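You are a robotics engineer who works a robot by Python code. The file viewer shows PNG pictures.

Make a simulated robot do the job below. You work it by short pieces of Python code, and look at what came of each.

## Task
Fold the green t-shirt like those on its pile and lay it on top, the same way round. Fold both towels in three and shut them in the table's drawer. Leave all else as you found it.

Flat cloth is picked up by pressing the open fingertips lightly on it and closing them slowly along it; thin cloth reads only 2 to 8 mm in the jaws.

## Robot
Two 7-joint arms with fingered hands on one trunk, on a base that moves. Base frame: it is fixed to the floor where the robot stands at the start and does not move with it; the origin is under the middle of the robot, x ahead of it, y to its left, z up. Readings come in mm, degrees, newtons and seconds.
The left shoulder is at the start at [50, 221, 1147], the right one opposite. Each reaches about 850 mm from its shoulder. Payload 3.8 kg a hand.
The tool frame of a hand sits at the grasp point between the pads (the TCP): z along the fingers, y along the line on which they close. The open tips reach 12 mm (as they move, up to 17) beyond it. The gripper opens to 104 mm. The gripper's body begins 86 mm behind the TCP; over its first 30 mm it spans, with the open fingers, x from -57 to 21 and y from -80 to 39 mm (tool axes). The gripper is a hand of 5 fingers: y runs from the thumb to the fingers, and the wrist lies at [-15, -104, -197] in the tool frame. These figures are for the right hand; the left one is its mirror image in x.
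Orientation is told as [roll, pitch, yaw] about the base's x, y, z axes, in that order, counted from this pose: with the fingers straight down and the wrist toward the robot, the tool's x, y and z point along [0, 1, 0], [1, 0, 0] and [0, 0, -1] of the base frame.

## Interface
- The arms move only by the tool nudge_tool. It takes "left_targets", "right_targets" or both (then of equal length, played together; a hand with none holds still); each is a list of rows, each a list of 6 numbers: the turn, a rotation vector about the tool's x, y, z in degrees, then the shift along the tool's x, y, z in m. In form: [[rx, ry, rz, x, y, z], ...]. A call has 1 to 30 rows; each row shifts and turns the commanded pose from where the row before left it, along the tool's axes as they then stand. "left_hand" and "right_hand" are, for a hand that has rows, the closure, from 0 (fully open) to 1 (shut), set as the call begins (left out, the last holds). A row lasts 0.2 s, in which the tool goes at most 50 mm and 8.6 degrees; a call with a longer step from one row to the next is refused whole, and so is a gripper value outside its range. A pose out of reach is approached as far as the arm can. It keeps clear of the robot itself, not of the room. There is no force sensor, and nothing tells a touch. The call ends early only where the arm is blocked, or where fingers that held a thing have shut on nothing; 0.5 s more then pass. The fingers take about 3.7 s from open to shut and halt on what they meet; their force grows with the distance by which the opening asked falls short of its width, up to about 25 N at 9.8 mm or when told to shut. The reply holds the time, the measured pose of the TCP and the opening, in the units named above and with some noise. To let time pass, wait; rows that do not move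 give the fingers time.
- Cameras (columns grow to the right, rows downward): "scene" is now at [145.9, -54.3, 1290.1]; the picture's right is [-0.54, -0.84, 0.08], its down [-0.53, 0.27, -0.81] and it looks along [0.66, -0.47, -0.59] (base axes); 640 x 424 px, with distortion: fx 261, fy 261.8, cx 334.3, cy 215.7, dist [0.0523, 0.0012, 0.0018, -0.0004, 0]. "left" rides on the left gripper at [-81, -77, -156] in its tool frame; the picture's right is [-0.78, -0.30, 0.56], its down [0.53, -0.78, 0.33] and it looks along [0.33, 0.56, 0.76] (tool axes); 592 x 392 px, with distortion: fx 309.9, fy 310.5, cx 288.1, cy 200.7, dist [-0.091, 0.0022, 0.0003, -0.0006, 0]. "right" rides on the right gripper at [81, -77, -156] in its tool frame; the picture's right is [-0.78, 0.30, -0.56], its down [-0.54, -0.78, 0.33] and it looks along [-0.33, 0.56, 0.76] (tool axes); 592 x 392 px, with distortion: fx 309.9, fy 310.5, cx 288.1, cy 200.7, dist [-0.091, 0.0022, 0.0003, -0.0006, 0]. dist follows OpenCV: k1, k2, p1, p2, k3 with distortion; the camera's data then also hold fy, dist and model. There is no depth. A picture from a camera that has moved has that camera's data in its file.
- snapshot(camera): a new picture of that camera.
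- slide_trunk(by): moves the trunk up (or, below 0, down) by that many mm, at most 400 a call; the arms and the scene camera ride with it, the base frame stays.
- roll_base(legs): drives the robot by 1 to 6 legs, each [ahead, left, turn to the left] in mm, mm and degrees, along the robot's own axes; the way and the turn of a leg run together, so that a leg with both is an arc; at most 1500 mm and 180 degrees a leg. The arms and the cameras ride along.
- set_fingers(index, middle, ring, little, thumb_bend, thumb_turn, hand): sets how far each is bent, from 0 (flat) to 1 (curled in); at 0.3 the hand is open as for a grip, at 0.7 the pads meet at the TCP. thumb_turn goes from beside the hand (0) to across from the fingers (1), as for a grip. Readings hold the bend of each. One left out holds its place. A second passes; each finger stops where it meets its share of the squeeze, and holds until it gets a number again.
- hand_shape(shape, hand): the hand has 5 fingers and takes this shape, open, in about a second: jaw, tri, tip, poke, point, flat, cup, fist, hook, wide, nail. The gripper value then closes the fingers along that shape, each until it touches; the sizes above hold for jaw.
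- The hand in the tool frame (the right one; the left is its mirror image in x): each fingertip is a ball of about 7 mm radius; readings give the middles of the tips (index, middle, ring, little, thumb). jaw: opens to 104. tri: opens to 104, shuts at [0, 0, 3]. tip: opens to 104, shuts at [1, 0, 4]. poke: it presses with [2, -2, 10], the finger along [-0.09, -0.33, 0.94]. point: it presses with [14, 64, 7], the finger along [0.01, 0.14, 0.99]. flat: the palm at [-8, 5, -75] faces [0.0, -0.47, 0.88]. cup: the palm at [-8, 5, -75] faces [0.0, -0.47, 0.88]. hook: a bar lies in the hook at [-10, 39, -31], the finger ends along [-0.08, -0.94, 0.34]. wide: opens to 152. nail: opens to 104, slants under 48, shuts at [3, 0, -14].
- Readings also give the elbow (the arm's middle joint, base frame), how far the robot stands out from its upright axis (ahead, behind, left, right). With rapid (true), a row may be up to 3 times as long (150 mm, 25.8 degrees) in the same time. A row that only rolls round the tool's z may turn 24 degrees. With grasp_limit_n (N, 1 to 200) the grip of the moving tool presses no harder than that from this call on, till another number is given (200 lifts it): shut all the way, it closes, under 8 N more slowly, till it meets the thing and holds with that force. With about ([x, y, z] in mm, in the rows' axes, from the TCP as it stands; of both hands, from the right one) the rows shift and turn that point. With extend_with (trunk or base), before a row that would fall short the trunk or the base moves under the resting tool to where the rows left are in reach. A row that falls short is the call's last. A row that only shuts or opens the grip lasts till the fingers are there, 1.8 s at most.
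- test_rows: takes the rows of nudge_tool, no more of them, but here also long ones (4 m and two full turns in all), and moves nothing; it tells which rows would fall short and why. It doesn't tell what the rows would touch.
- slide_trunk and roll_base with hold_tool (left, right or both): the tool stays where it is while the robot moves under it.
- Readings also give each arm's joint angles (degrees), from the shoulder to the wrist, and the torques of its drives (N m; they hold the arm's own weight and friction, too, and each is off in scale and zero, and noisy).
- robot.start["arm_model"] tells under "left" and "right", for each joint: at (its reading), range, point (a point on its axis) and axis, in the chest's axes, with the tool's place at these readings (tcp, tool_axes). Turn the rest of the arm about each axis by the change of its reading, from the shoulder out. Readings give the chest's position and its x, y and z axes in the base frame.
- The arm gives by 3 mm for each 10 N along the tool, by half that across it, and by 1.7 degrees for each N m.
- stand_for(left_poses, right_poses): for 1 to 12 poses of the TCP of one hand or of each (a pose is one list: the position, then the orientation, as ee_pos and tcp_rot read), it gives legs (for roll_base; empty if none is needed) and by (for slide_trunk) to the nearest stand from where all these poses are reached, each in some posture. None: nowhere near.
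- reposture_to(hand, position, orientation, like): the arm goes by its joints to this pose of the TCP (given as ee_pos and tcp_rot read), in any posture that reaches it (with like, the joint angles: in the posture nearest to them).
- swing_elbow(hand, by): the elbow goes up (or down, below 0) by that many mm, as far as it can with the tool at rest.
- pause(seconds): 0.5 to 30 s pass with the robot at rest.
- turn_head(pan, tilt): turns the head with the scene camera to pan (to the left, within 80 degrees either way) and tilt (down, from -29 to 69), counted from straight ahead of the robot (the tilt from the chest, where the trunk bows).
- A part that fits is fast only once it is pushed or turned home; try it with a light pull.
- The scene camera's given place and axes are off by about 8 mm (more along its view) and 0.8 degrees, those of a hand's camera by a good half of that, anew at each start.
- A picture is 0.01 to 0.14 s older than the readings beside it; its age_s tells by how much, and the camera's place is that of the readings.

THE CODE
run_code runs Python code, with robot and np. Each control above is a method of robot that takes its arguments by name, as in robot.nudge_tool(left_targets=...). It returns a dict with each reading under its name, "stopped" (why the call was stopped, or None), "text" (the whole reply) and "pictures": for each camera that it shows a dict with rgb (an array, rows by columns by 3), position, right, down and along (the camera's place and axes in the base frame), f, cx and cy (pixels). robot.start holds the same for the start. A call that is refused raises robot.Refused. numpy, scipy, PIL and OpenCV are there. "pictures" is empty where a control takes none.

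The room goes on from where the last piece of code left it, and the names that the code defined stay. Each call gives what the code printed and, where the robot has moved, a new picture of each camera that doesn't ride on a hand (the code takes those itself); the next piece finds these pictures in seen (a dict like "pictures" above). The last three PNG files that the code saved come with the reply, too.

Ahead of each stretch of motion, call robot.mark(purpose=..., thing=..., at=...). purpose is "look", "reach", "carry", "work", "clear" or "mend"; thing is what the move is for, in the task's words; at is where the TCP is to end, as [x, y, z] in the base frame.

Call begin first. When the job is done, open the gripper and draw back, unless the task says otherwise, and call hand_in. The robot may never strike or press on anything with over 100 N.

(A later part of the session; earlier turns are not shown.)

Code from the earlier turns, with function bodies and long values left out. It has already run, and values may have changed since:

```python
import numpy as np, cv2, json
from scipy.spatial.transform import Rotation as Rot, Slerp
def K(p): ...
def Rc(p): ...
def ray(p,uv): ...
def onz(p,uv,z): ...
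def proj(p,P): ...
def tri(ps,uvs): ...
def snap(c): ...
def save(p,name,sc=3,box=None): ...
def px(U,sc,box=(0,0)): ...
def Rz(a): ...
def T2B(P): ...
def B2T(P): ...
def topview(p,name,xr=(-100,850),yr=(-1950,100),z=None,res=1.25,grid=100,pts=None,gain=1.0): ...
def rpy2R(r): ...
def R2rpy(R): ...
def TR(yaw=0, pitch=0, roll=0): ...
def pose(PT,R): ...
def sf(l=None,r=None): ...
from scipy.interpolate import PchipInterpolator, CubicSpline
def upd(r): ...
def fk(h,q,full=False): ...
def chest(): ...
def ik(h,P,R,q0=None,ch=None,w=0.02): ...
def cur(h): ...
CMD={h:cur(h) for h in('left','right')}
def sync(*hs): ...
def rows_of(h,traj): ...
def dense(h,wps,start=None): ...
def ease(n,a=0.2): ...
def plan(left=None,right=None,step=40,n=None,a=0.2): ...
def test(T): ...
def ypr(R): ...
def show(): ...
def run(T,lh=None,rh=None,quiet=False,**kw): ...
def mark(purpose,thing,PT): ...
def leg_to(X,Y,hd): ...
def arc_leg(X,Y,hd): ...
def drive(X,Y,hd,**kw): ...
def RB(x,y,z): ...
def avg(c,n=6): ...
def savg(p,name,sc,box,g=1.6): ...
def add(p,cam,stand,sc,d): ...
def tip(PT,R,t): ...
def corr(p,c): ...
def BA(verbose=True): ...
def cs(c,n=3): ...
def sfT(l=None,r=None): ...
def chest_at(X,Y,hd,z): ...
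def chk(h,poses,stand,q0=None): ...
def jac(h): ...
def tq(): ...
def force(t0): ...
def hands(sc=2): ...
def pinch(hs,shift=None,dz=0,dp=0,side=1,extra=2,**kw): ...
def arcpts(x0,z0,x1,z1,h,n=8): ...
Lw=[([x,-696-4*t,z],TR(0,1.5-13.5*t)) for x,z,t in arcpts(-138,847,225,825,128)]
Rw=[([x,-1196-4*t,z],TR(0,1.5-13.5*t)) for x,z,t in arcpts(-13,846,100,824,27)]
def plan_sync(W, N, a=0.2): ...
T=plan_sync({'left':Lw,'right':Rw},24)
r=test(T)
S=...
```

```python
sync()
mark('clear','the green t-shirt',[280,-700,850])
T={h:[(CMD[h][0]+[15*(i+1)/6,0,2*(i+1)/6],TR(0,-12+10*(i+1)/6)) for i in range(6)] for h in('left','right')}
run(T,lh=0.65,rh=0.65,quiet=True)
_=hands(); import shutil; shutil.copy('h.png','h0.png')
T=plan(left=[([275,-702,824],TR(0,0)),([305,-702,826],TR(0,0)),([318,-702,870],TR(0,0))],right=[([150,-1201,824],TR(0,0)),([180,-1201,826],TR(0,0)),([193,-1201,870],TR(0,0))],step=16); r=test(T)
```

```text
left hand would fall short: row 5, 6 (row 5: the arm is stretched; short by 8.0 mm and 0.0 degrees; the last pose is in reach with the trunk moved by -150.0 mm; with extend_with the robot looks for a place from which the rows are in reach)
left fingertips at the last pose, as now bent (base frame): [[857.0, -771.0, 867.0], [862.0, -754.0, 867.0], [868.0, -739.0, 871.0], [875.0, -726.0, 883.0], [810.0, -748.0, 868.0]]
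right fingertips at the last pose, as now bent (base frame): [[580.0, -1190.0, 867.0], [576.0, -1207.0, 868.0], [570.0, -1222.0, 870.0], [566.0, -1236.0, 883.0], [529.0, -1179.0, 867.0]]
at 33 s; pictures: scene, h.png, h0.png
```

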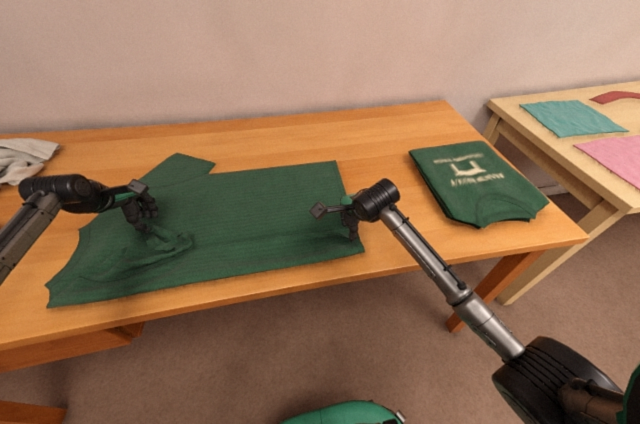

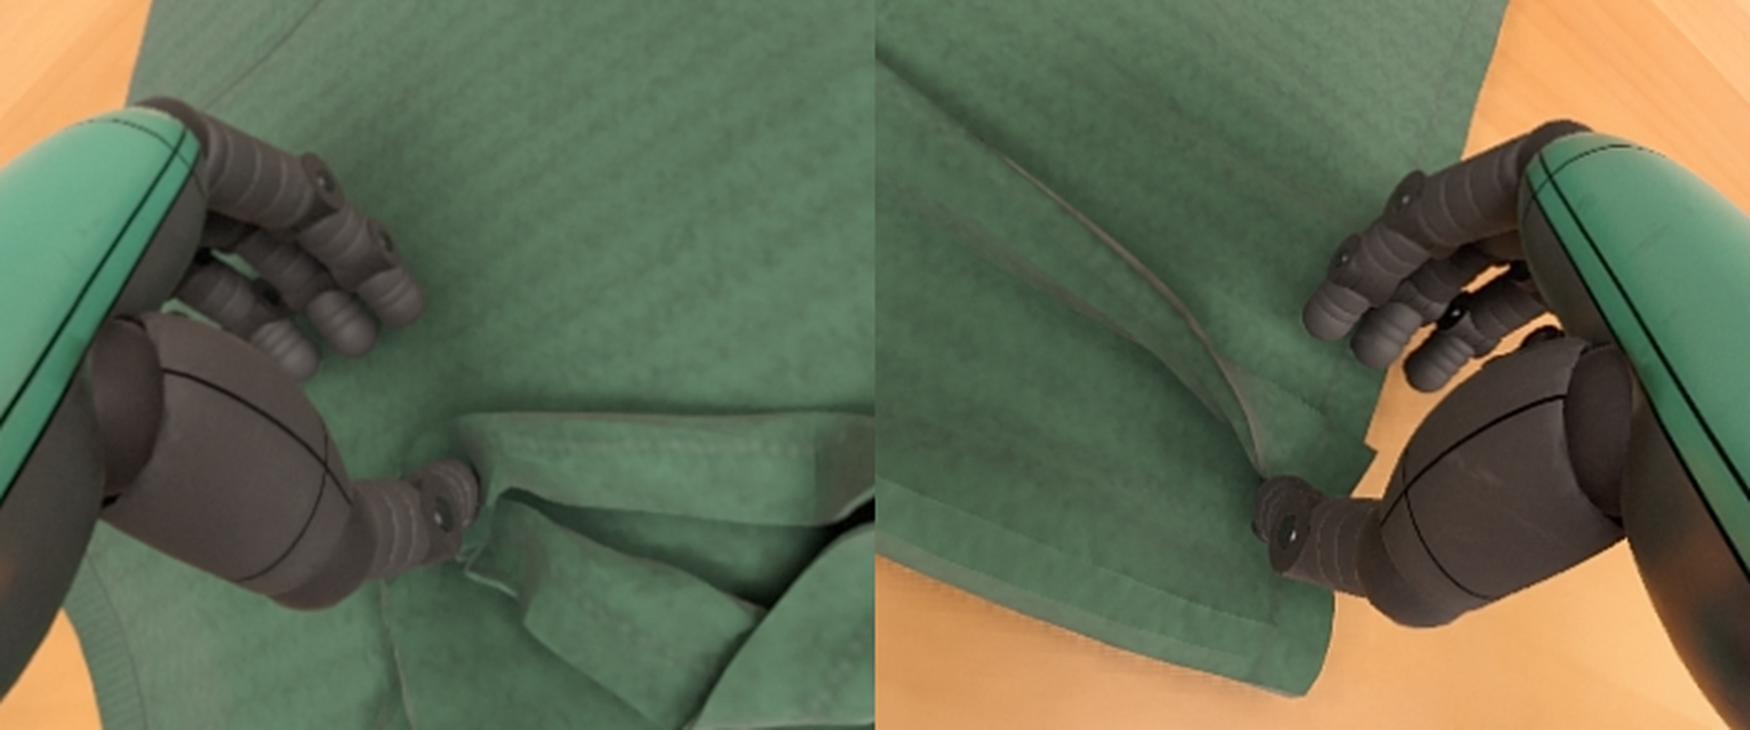

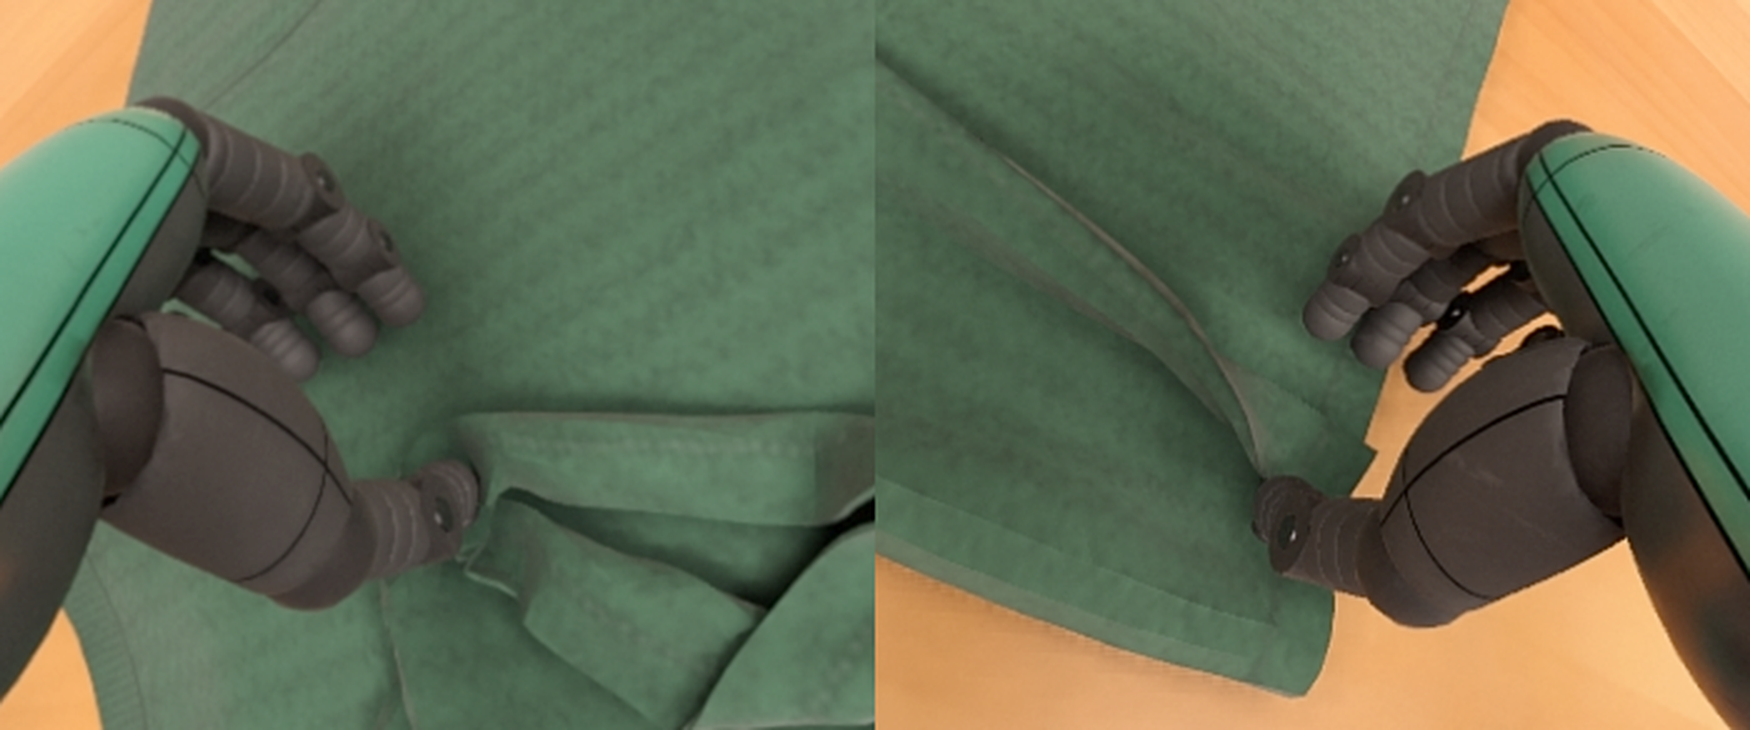

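```python
T=plan(left=[([275,-706,824],TR(0,6)),([312,-716,826],TR(0,13)),([322,-716,885],TR(0,13))],right=[([150,-1201,824],TR(0,0)),([182,-1201,826],TR(0,0)),([200,-1210,885],TR(0,0))],step=16); r=test(T)
if 'every row' in r['text']:
    run(T)
    S=cs('scene'); _=topview(S,'t.png',z=805,xr=(-100,650),yr=(-1350,-400),res=0.8,grid=50,gain=1.5)
    l=cs('left'); savg(l,'l.png',2,None,1.2)
```

```text
every row is in reach
left fingertips at the last pose, as now bent (base frame): [[856.0, -785.0, 888.0], [861.0, -769.0, 888.0], [867.0, -753.0, 892.0], [871.0, -739.0, 904.0], [811.0, -763.0, 877.0]]
right fingertips at the last pose, as now bent (base frame): [[584.0, -1201.0, 881.0], [579.0, -1218.0, 882.0], [574.0, -1233.0, 884.0], [570.0, -1247.0, 897.0], [533.0, -1190.0, 882.0]]
left T [ 321.3 -716.   885.8] ypr [ 0.1 13.1  0.1] err [-0.7 -0.   0.8] w 36.9 q [ 53.  24. -26.  45.  37. -39.  -2.] elb [-152. -728. 1083.]
right T [  199.5 -1210.5   885.5] ypr [-0.   0.1 -0.2] err [-0.5 -0.5  0.5] w 39.1 q [ 31.  12. -20.  88.   8. -75.  21.] elb [ -204. -1334.   996.]
t 35.9 base T [ -397.  -1062.7] 1.4 chest [ -409.4 -1063.6  1239.1] bow 3.3 [-310.0, 146.0] None
at 36 s; pictures: scene, t.png, l.png
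```

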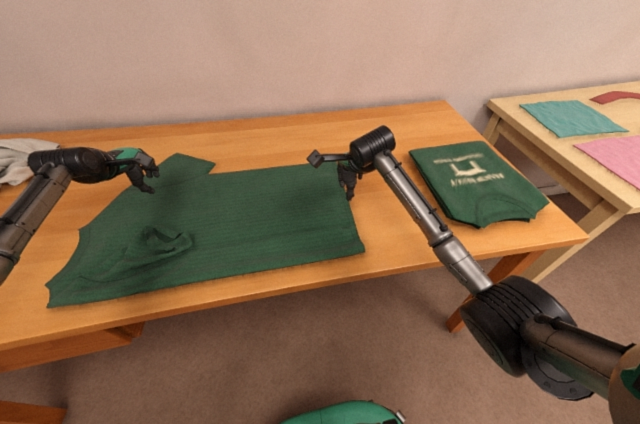

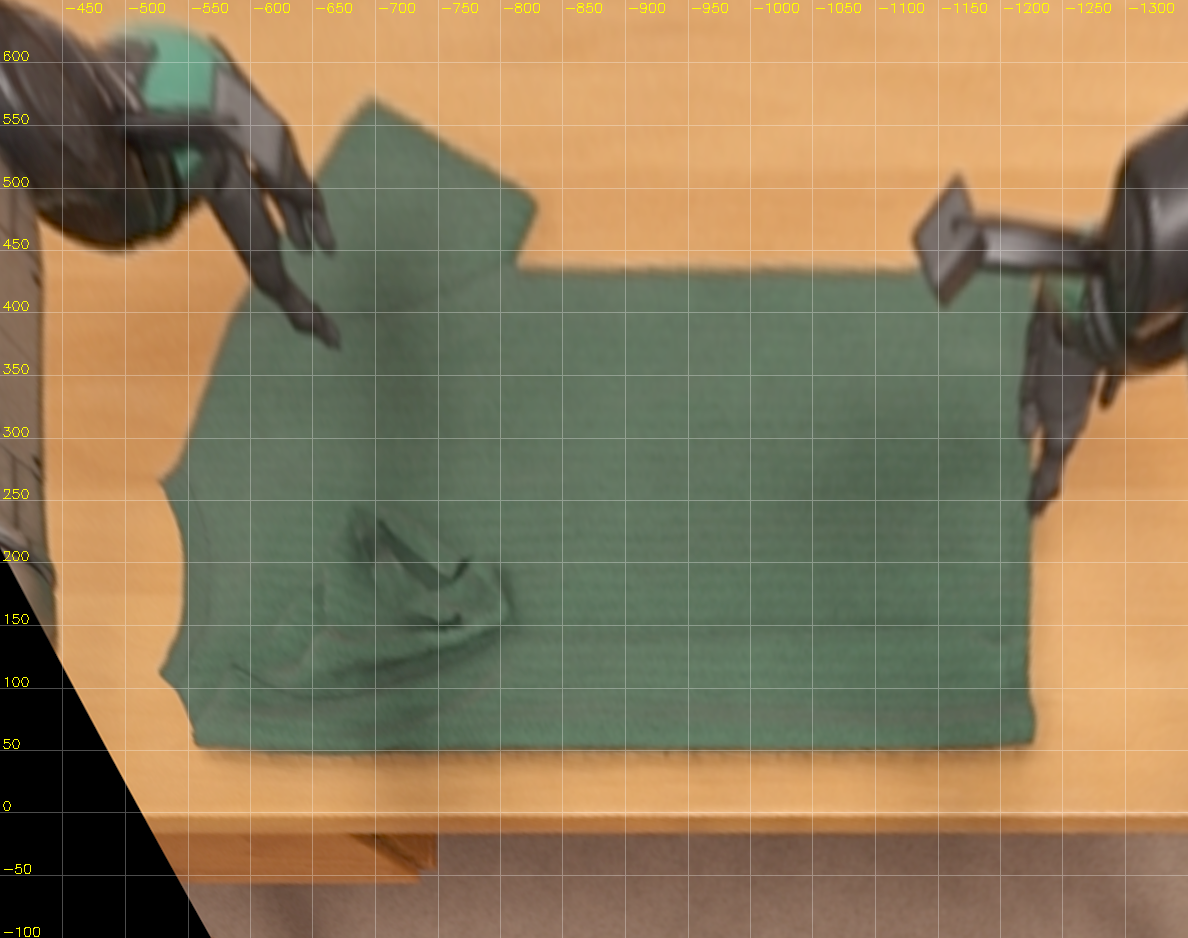

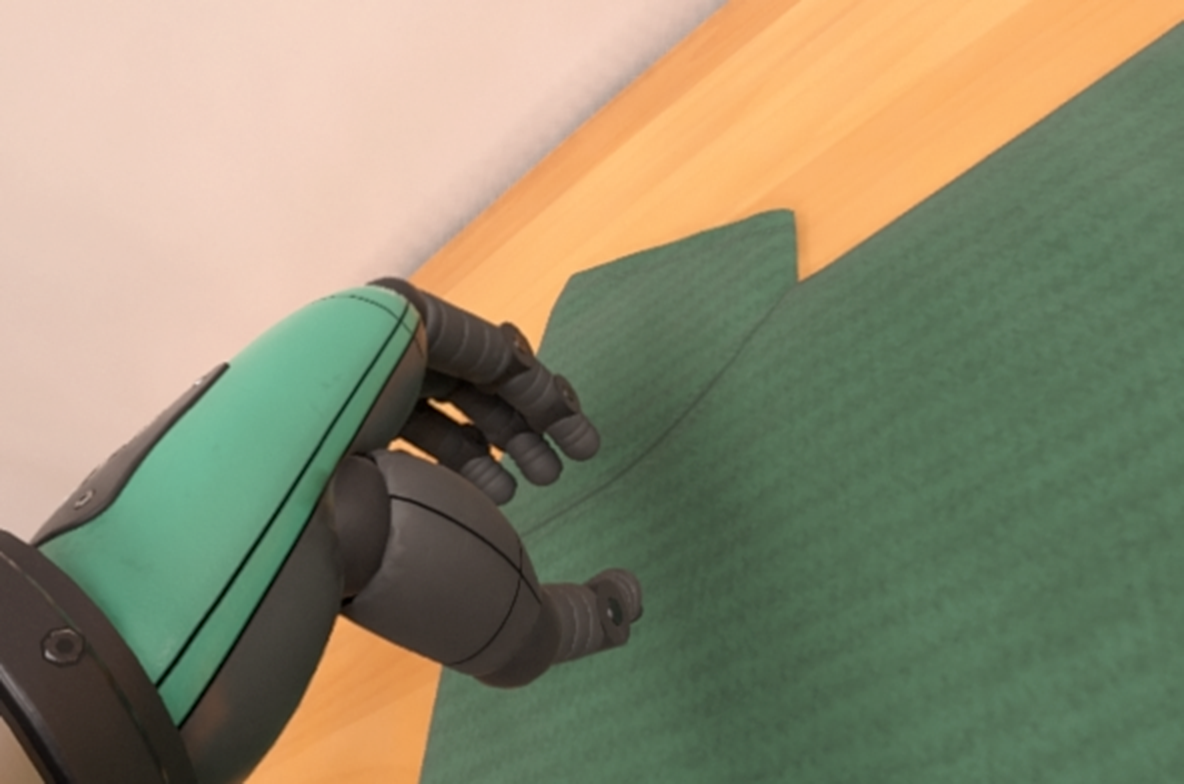

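```python
S=cs('scene',8); savg(S,'a.png',9,(60,200,230,310),1.8)
r=cs('right',4); savg(r,'r.png',2,None,1.2)
```

```text
at 36 s; pictures: a.png, r.png
```

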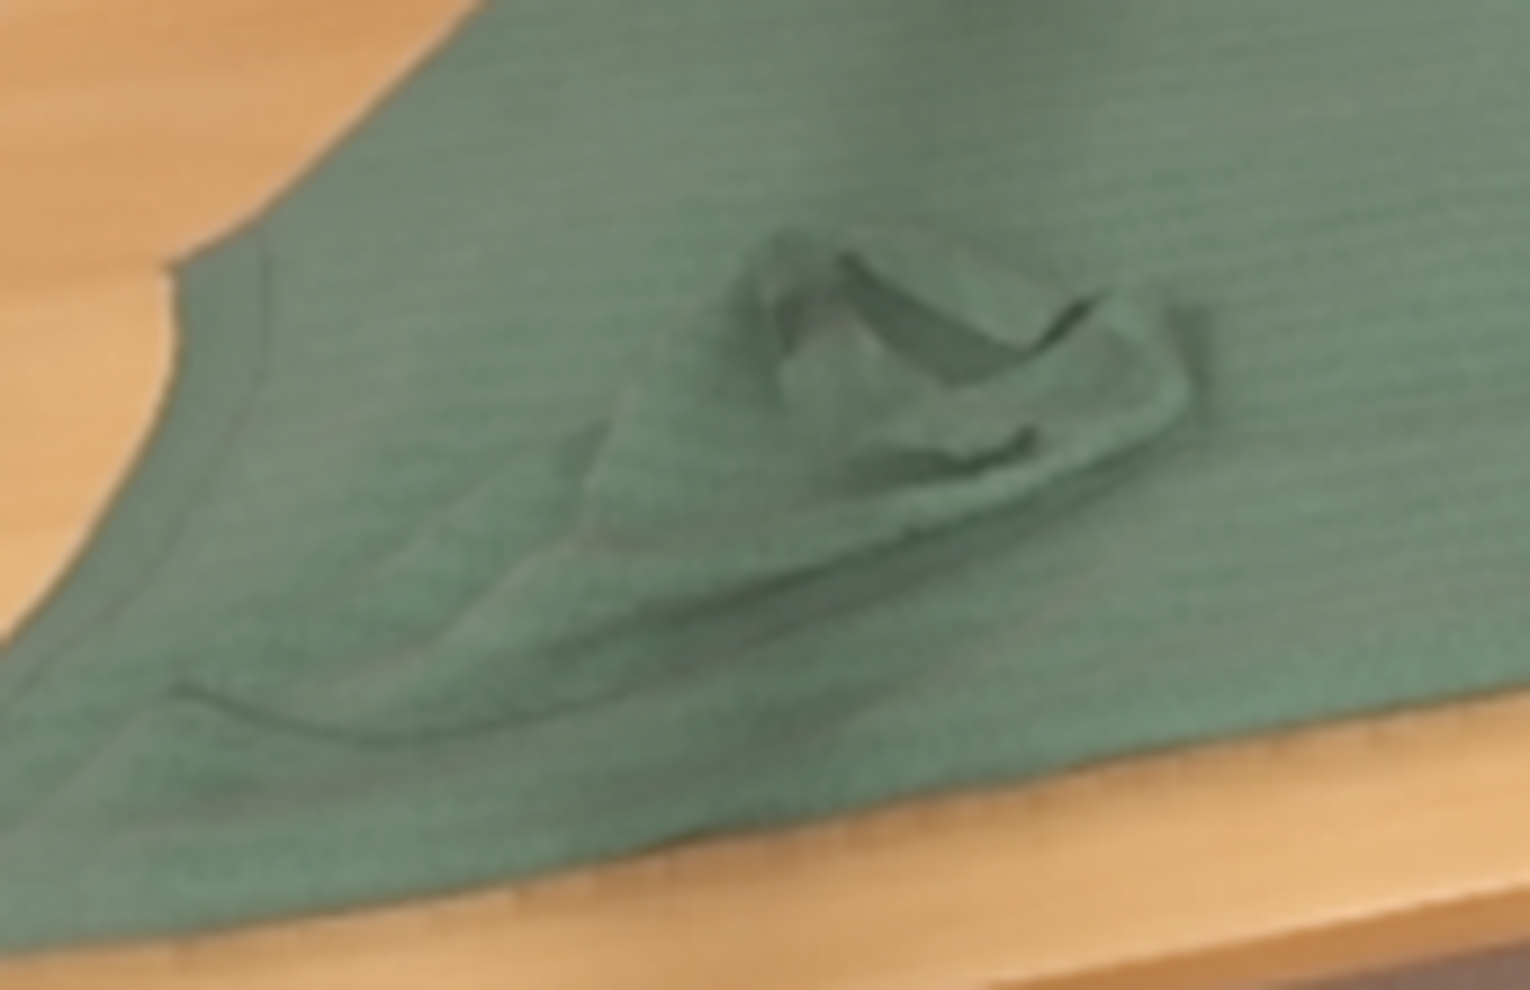

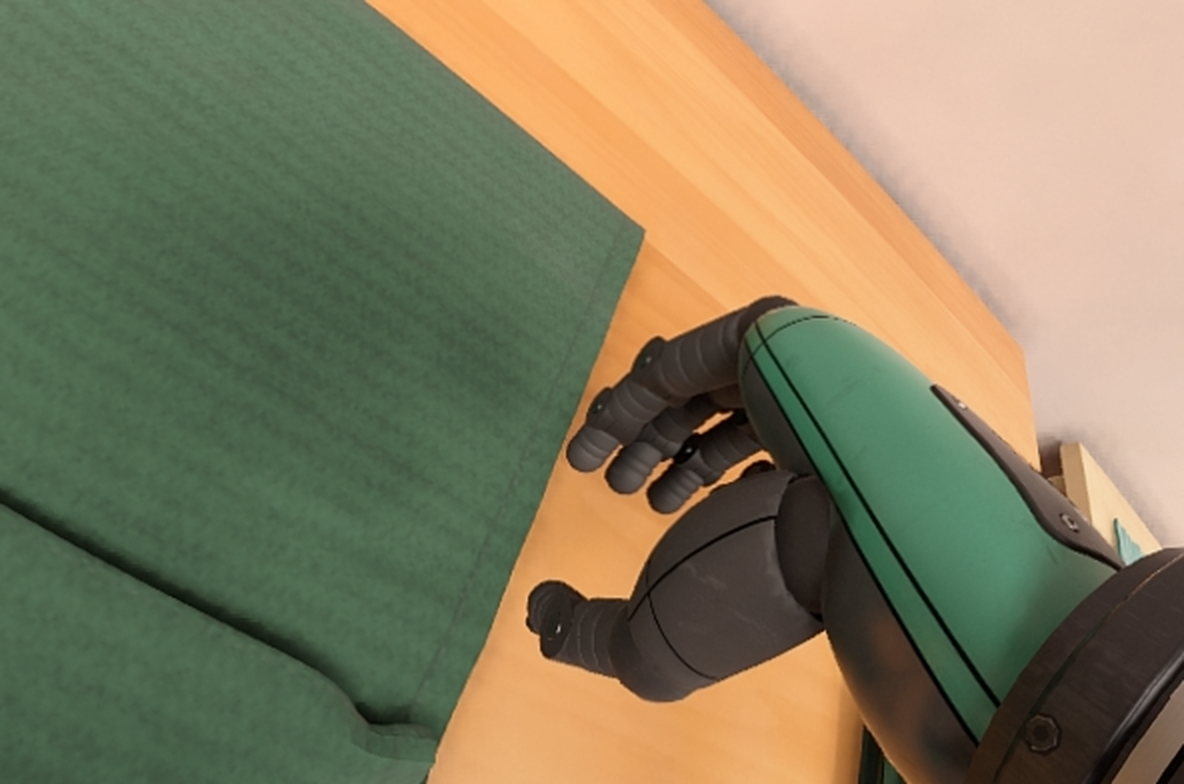

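```python
sync()
mark('mend','the green t-shirt',[95,-705,822])
T=plan(left=[([200,-712,880],TR(-12,5)),([100,-705,862],TR(-25,-2))],step=35); run(T)
l=cs('left',4); savg(l,'l.png',2,None,1.2)
_=topview(l,'t.png',z=810,xr=(30,330),yr=(-900,-560),res=0.35,grid=50,gain=1.2)
_=topview(S,'a.png',z=810,xr=(30,330),yr=(-900,-560),res=0.35,grid=50,gain=1.8)
```

```text
left T [ 100.2 -705.3  862. ] ypr [-24.9  -1.6   0.2] err [ 0.2 -0.3  0. ] w 36.9 q [ 18.  56. -20.  93.  66. -56. -15.] elb [-309. -605. 1078.]
right T [  199.4 -1210.3   885.3] ypr [-0.   0.1 -0.2] err [-0.1  0.2 -0.2] w 39.1 q [ 31.  12. -20.  88.   8. -75.  21.] elb [ -204. -1334.   996.]
t 37.7 base T [ -397.  -1062.7] 1.4 chest [ -409.4 -1063.5  1239.1] bow 3.3 [-310.0, 146.0] None
at 38 s; pictures: scene, l.png, t.png, a.png
```

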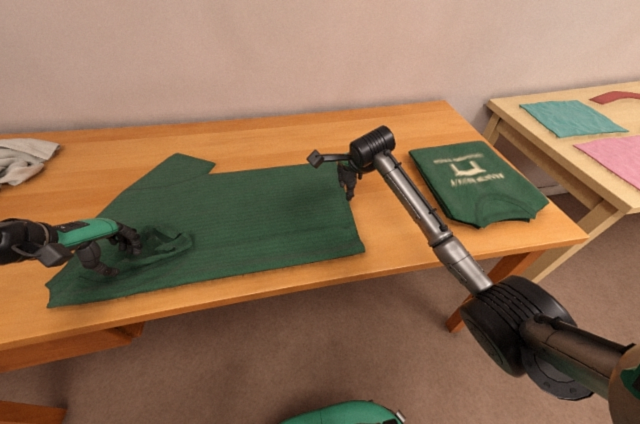

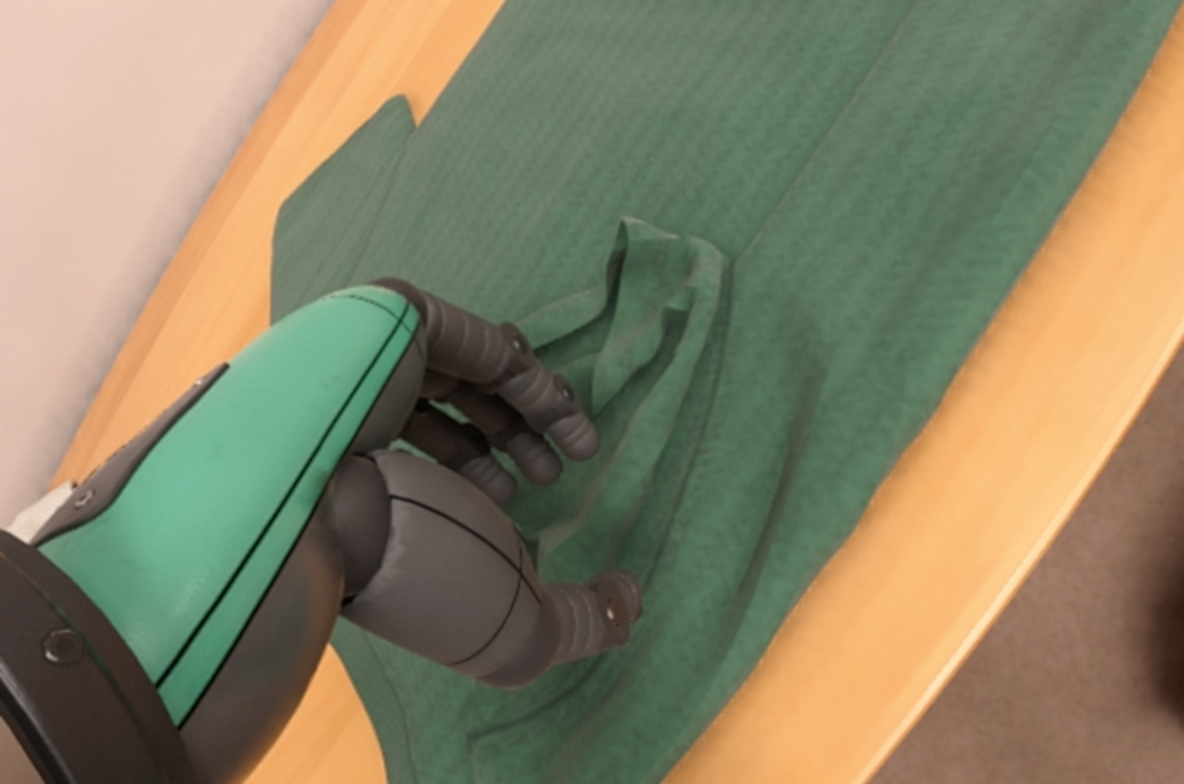

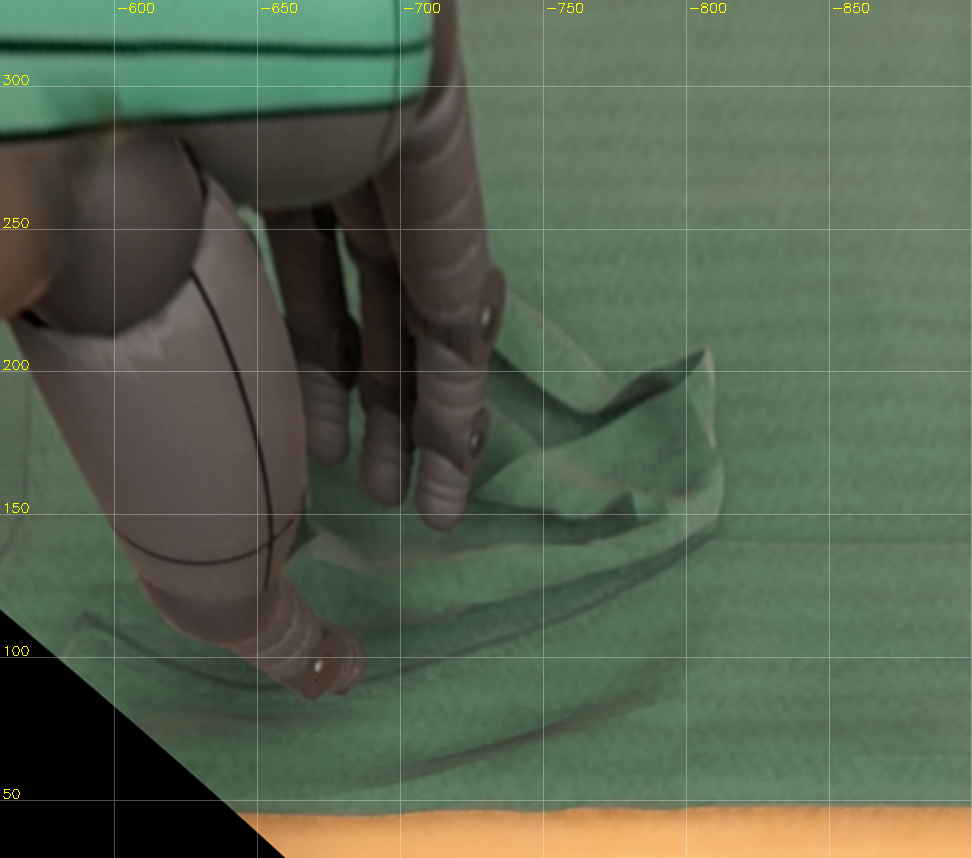

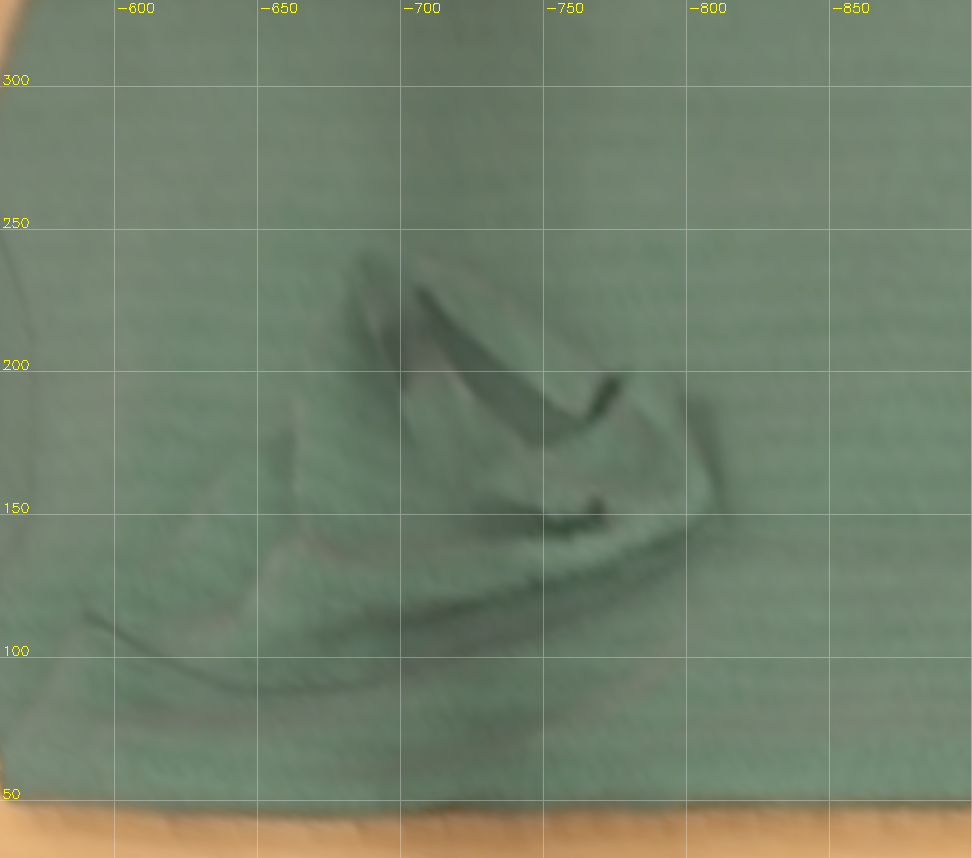

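```python
mark('mend','the green t-shirt',[240,-790,880])
Rb=TR(-25,-10)
T=plan(left=[([74,-705,832],Rb),([84,-709,824.5],Rb),([150,-742,824],Rb),([222,-778,824],Rb),([245,-785,880],TR(-18,0))],step=16,a=0.1); r=test(T)
if 'every row' in r['text']:
    run(T)
    S=cs('scene',6); _=topview(S,'t.png',z=805,xr=(-100,650),yr=(-1350,-400),res=0.8,grid=50,gain=1.5)
    l=cs('left'); savg(l,'l.png',2,None,1.2); savg(S,'a.png',9,(60,200,230,310),1.8)
```

```text
every row is in reach
left fingertips at the last pose, as now bent (base frame): [[756.0, -832.0, 876.0], [766.0, -818.0, 876.0], [777.0, -805.0, 880.0], [787.0, -795.0, 892.0], [719.0, -796.0, 877.0]]
left T [ 245.7 -785.4  879.8] ypr [-17.9   0.2  -0.2] err [ 0.7 -0.4 -0.2] w 36.9 q [ 48.  30. -31.  64.  48. -59. -10.] elb [-177. -705. 1068.]
right T [  199.5 -1210.3   885.3] ypr [-0.   0.1 -0.2] err [ 0.   0.2 -0.2] w 39.1 q [ 31.  12. -20.  88.   8. -75.  21.] elb [ -204. -1334.   996.]
t 41.8 base T [ -397.  -1062.7] 1.4 chest [ -409.4 -1063.5  1239.1] bow 3.3 [-310.0, 146.0] None
at 42 s; pictures: scene, t.png, l.png, a.png
```

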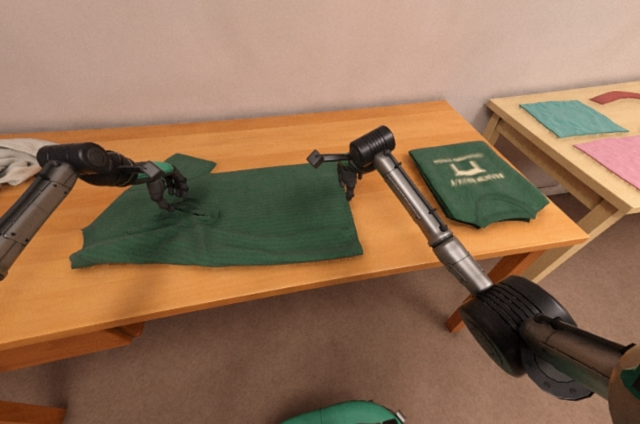

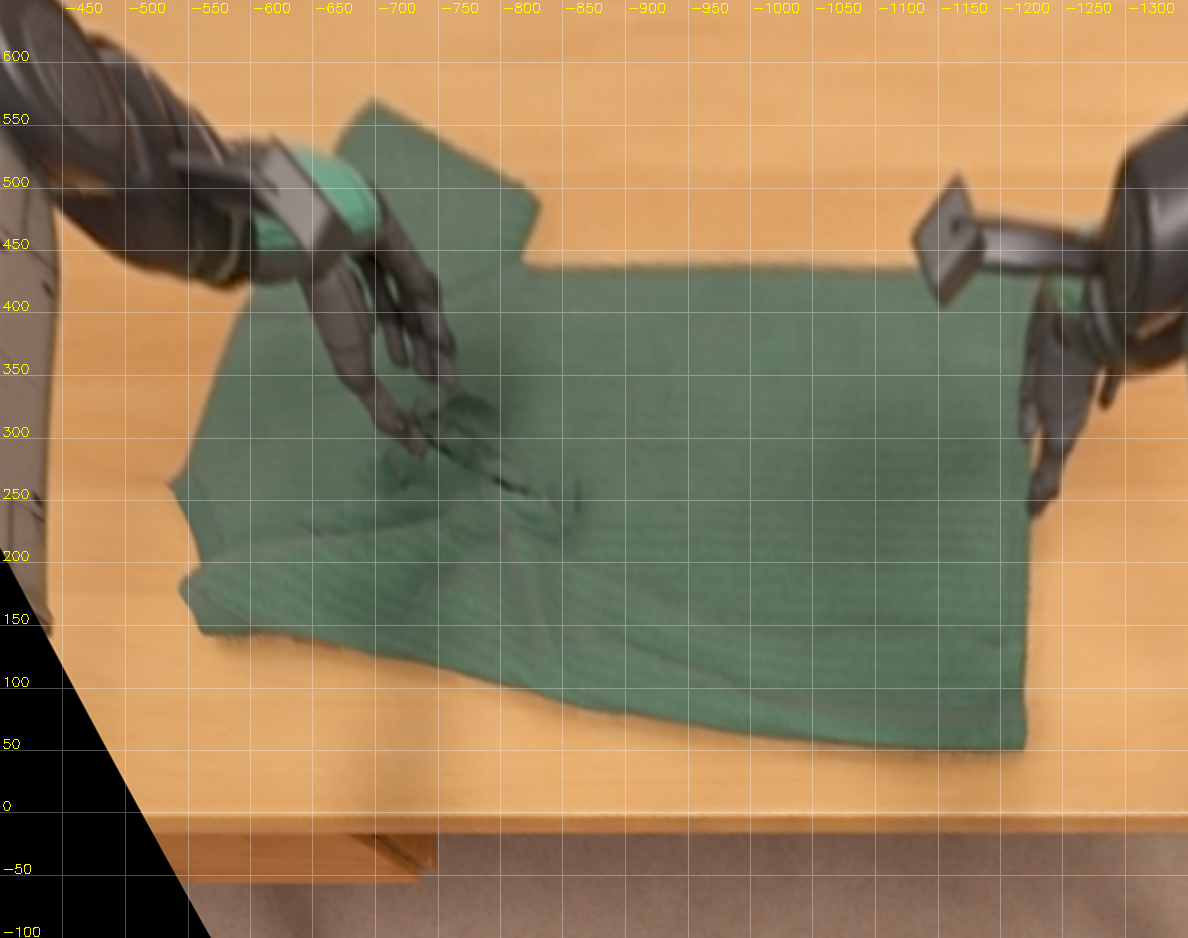

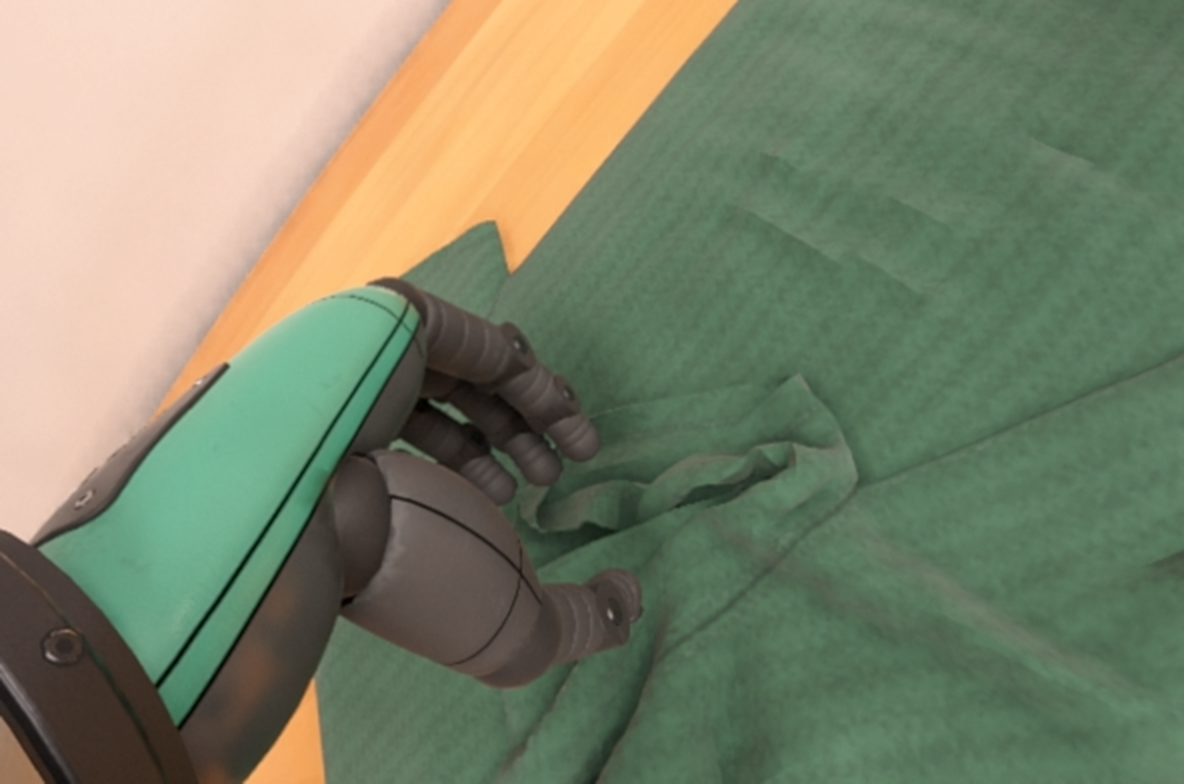

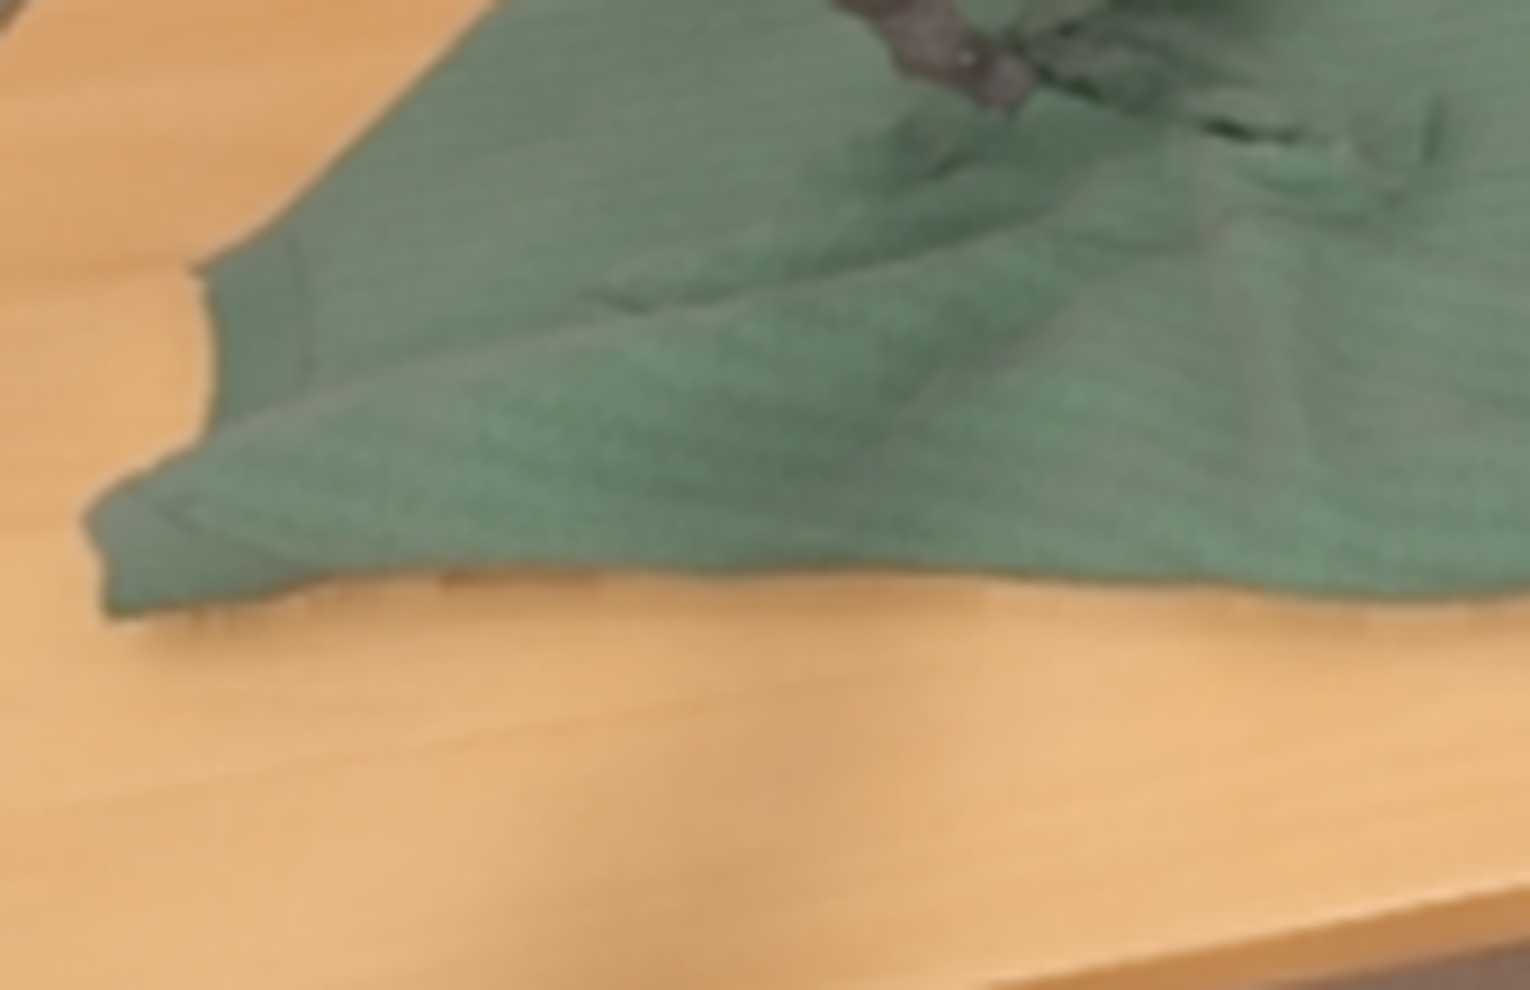

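```python
l=cs('left',6)
_=topview(l,'t.png',z=810,xr=(120,420),yr=(-920,-580),res=0.35,grid=50,gain=1.2)
_=topview(S,'a.png',z=810,xr=(120,420),yr=(-920,-580),res=0.35,grid=50,gain=1.8)
r=cs('right',4); savg(r,'r.png',2,None,1.2)
```

```text
at 42 s; pictures: t.png, a.png, r.png
```

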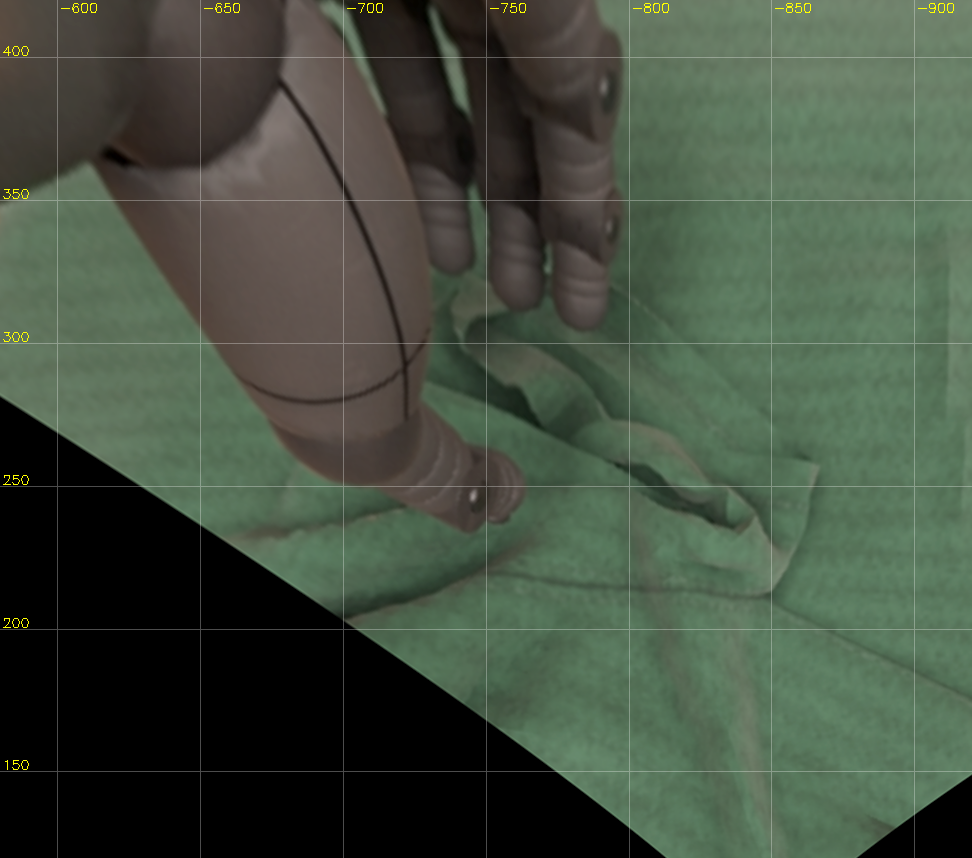

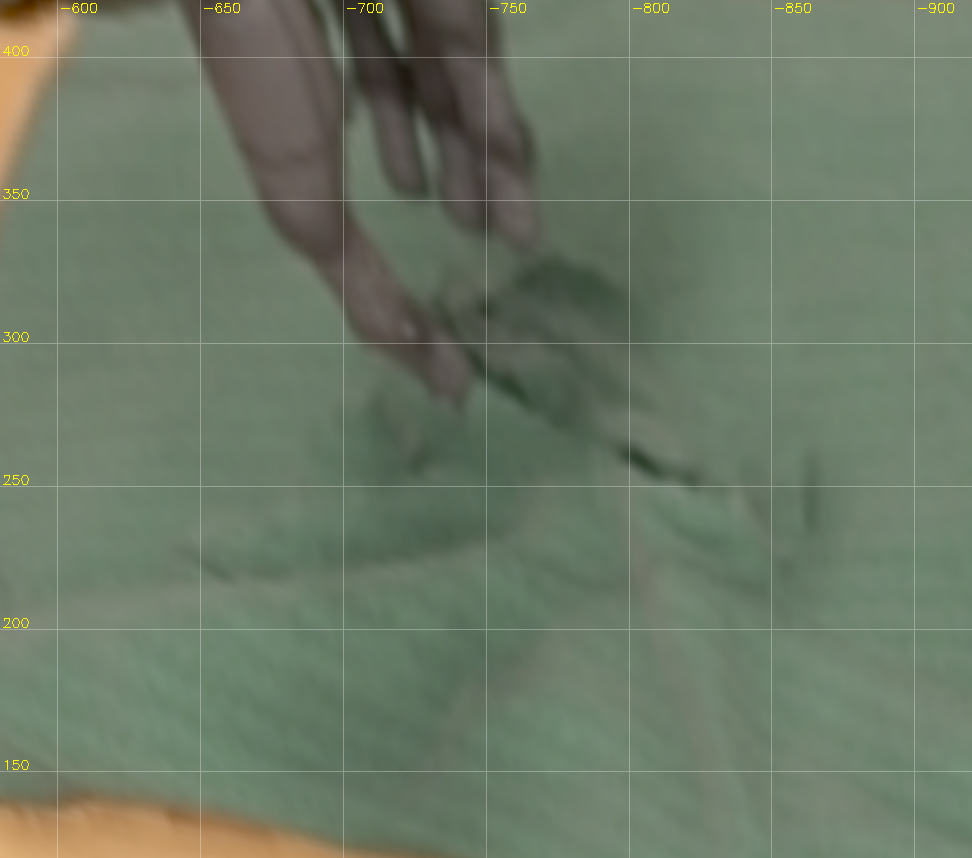

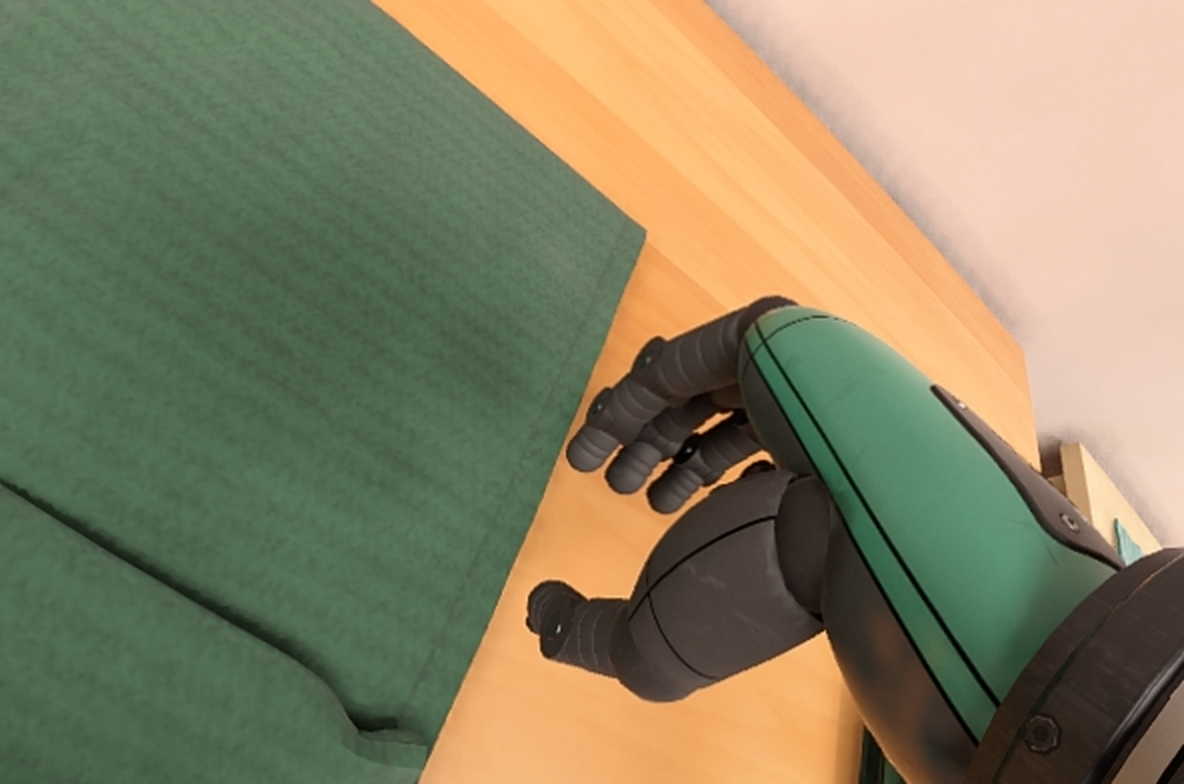

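```python
sync()
mark('mend','the green t-shirt',[196,-628,819])
T=plan(left=[([215,-680,872],TR(-25,1)),([196,-628,850],TR(-28,1.5))],step=30); r=test(T)
run(T)
l=cs('left',4); savg(l,'l.png',2,None,1.2)
_=topview(l,'t.png',z=810,xr=(80,380),yr=(-850,-510),res=0.35,grid=50,gain=1.2)
S=cs('scene',6); _=topview(S,'a.png',z=810,xr=(80,380),yr=(-900,-510),res=0.35,grid=50,gain=1.8)
```

```text
every row is in reach
left fingertips at the last pose, as now bent (base frame): [[757.0, -669.0, 848.0], [769.0, -658.0, 848.0], [782.0, -647.0, 852.0], [793.0, -638.0, 864.0], [726.0, -628.0, 847.0]]
left T [ 195.9 -627.1  850. ] ypr [-27.9   1.5   0.2] err [-0.1  0.9  0. ] w 36.9 q [ 44.  40. -20.  50.  71. -60. -50.] elb [-208. -658. 1080.]
right T [  199.6 -1210.3   885.2] ypr [-0.   0.1 -0.2] err [ 0.1 -0.1 -0.1] w 39.1 q [ 31.  12. -20.  88.   8. -75.  21.] elb [ -204. -1334.   996.]
t 43.6 base T [ -397.  -1062.7] 1.4 chest [ -409.2 -1063.5  1239.1] bow 3.3 [-310.0, 146.0] None
at 44 s; pictures: scene, l.png, t.png, a.png
```

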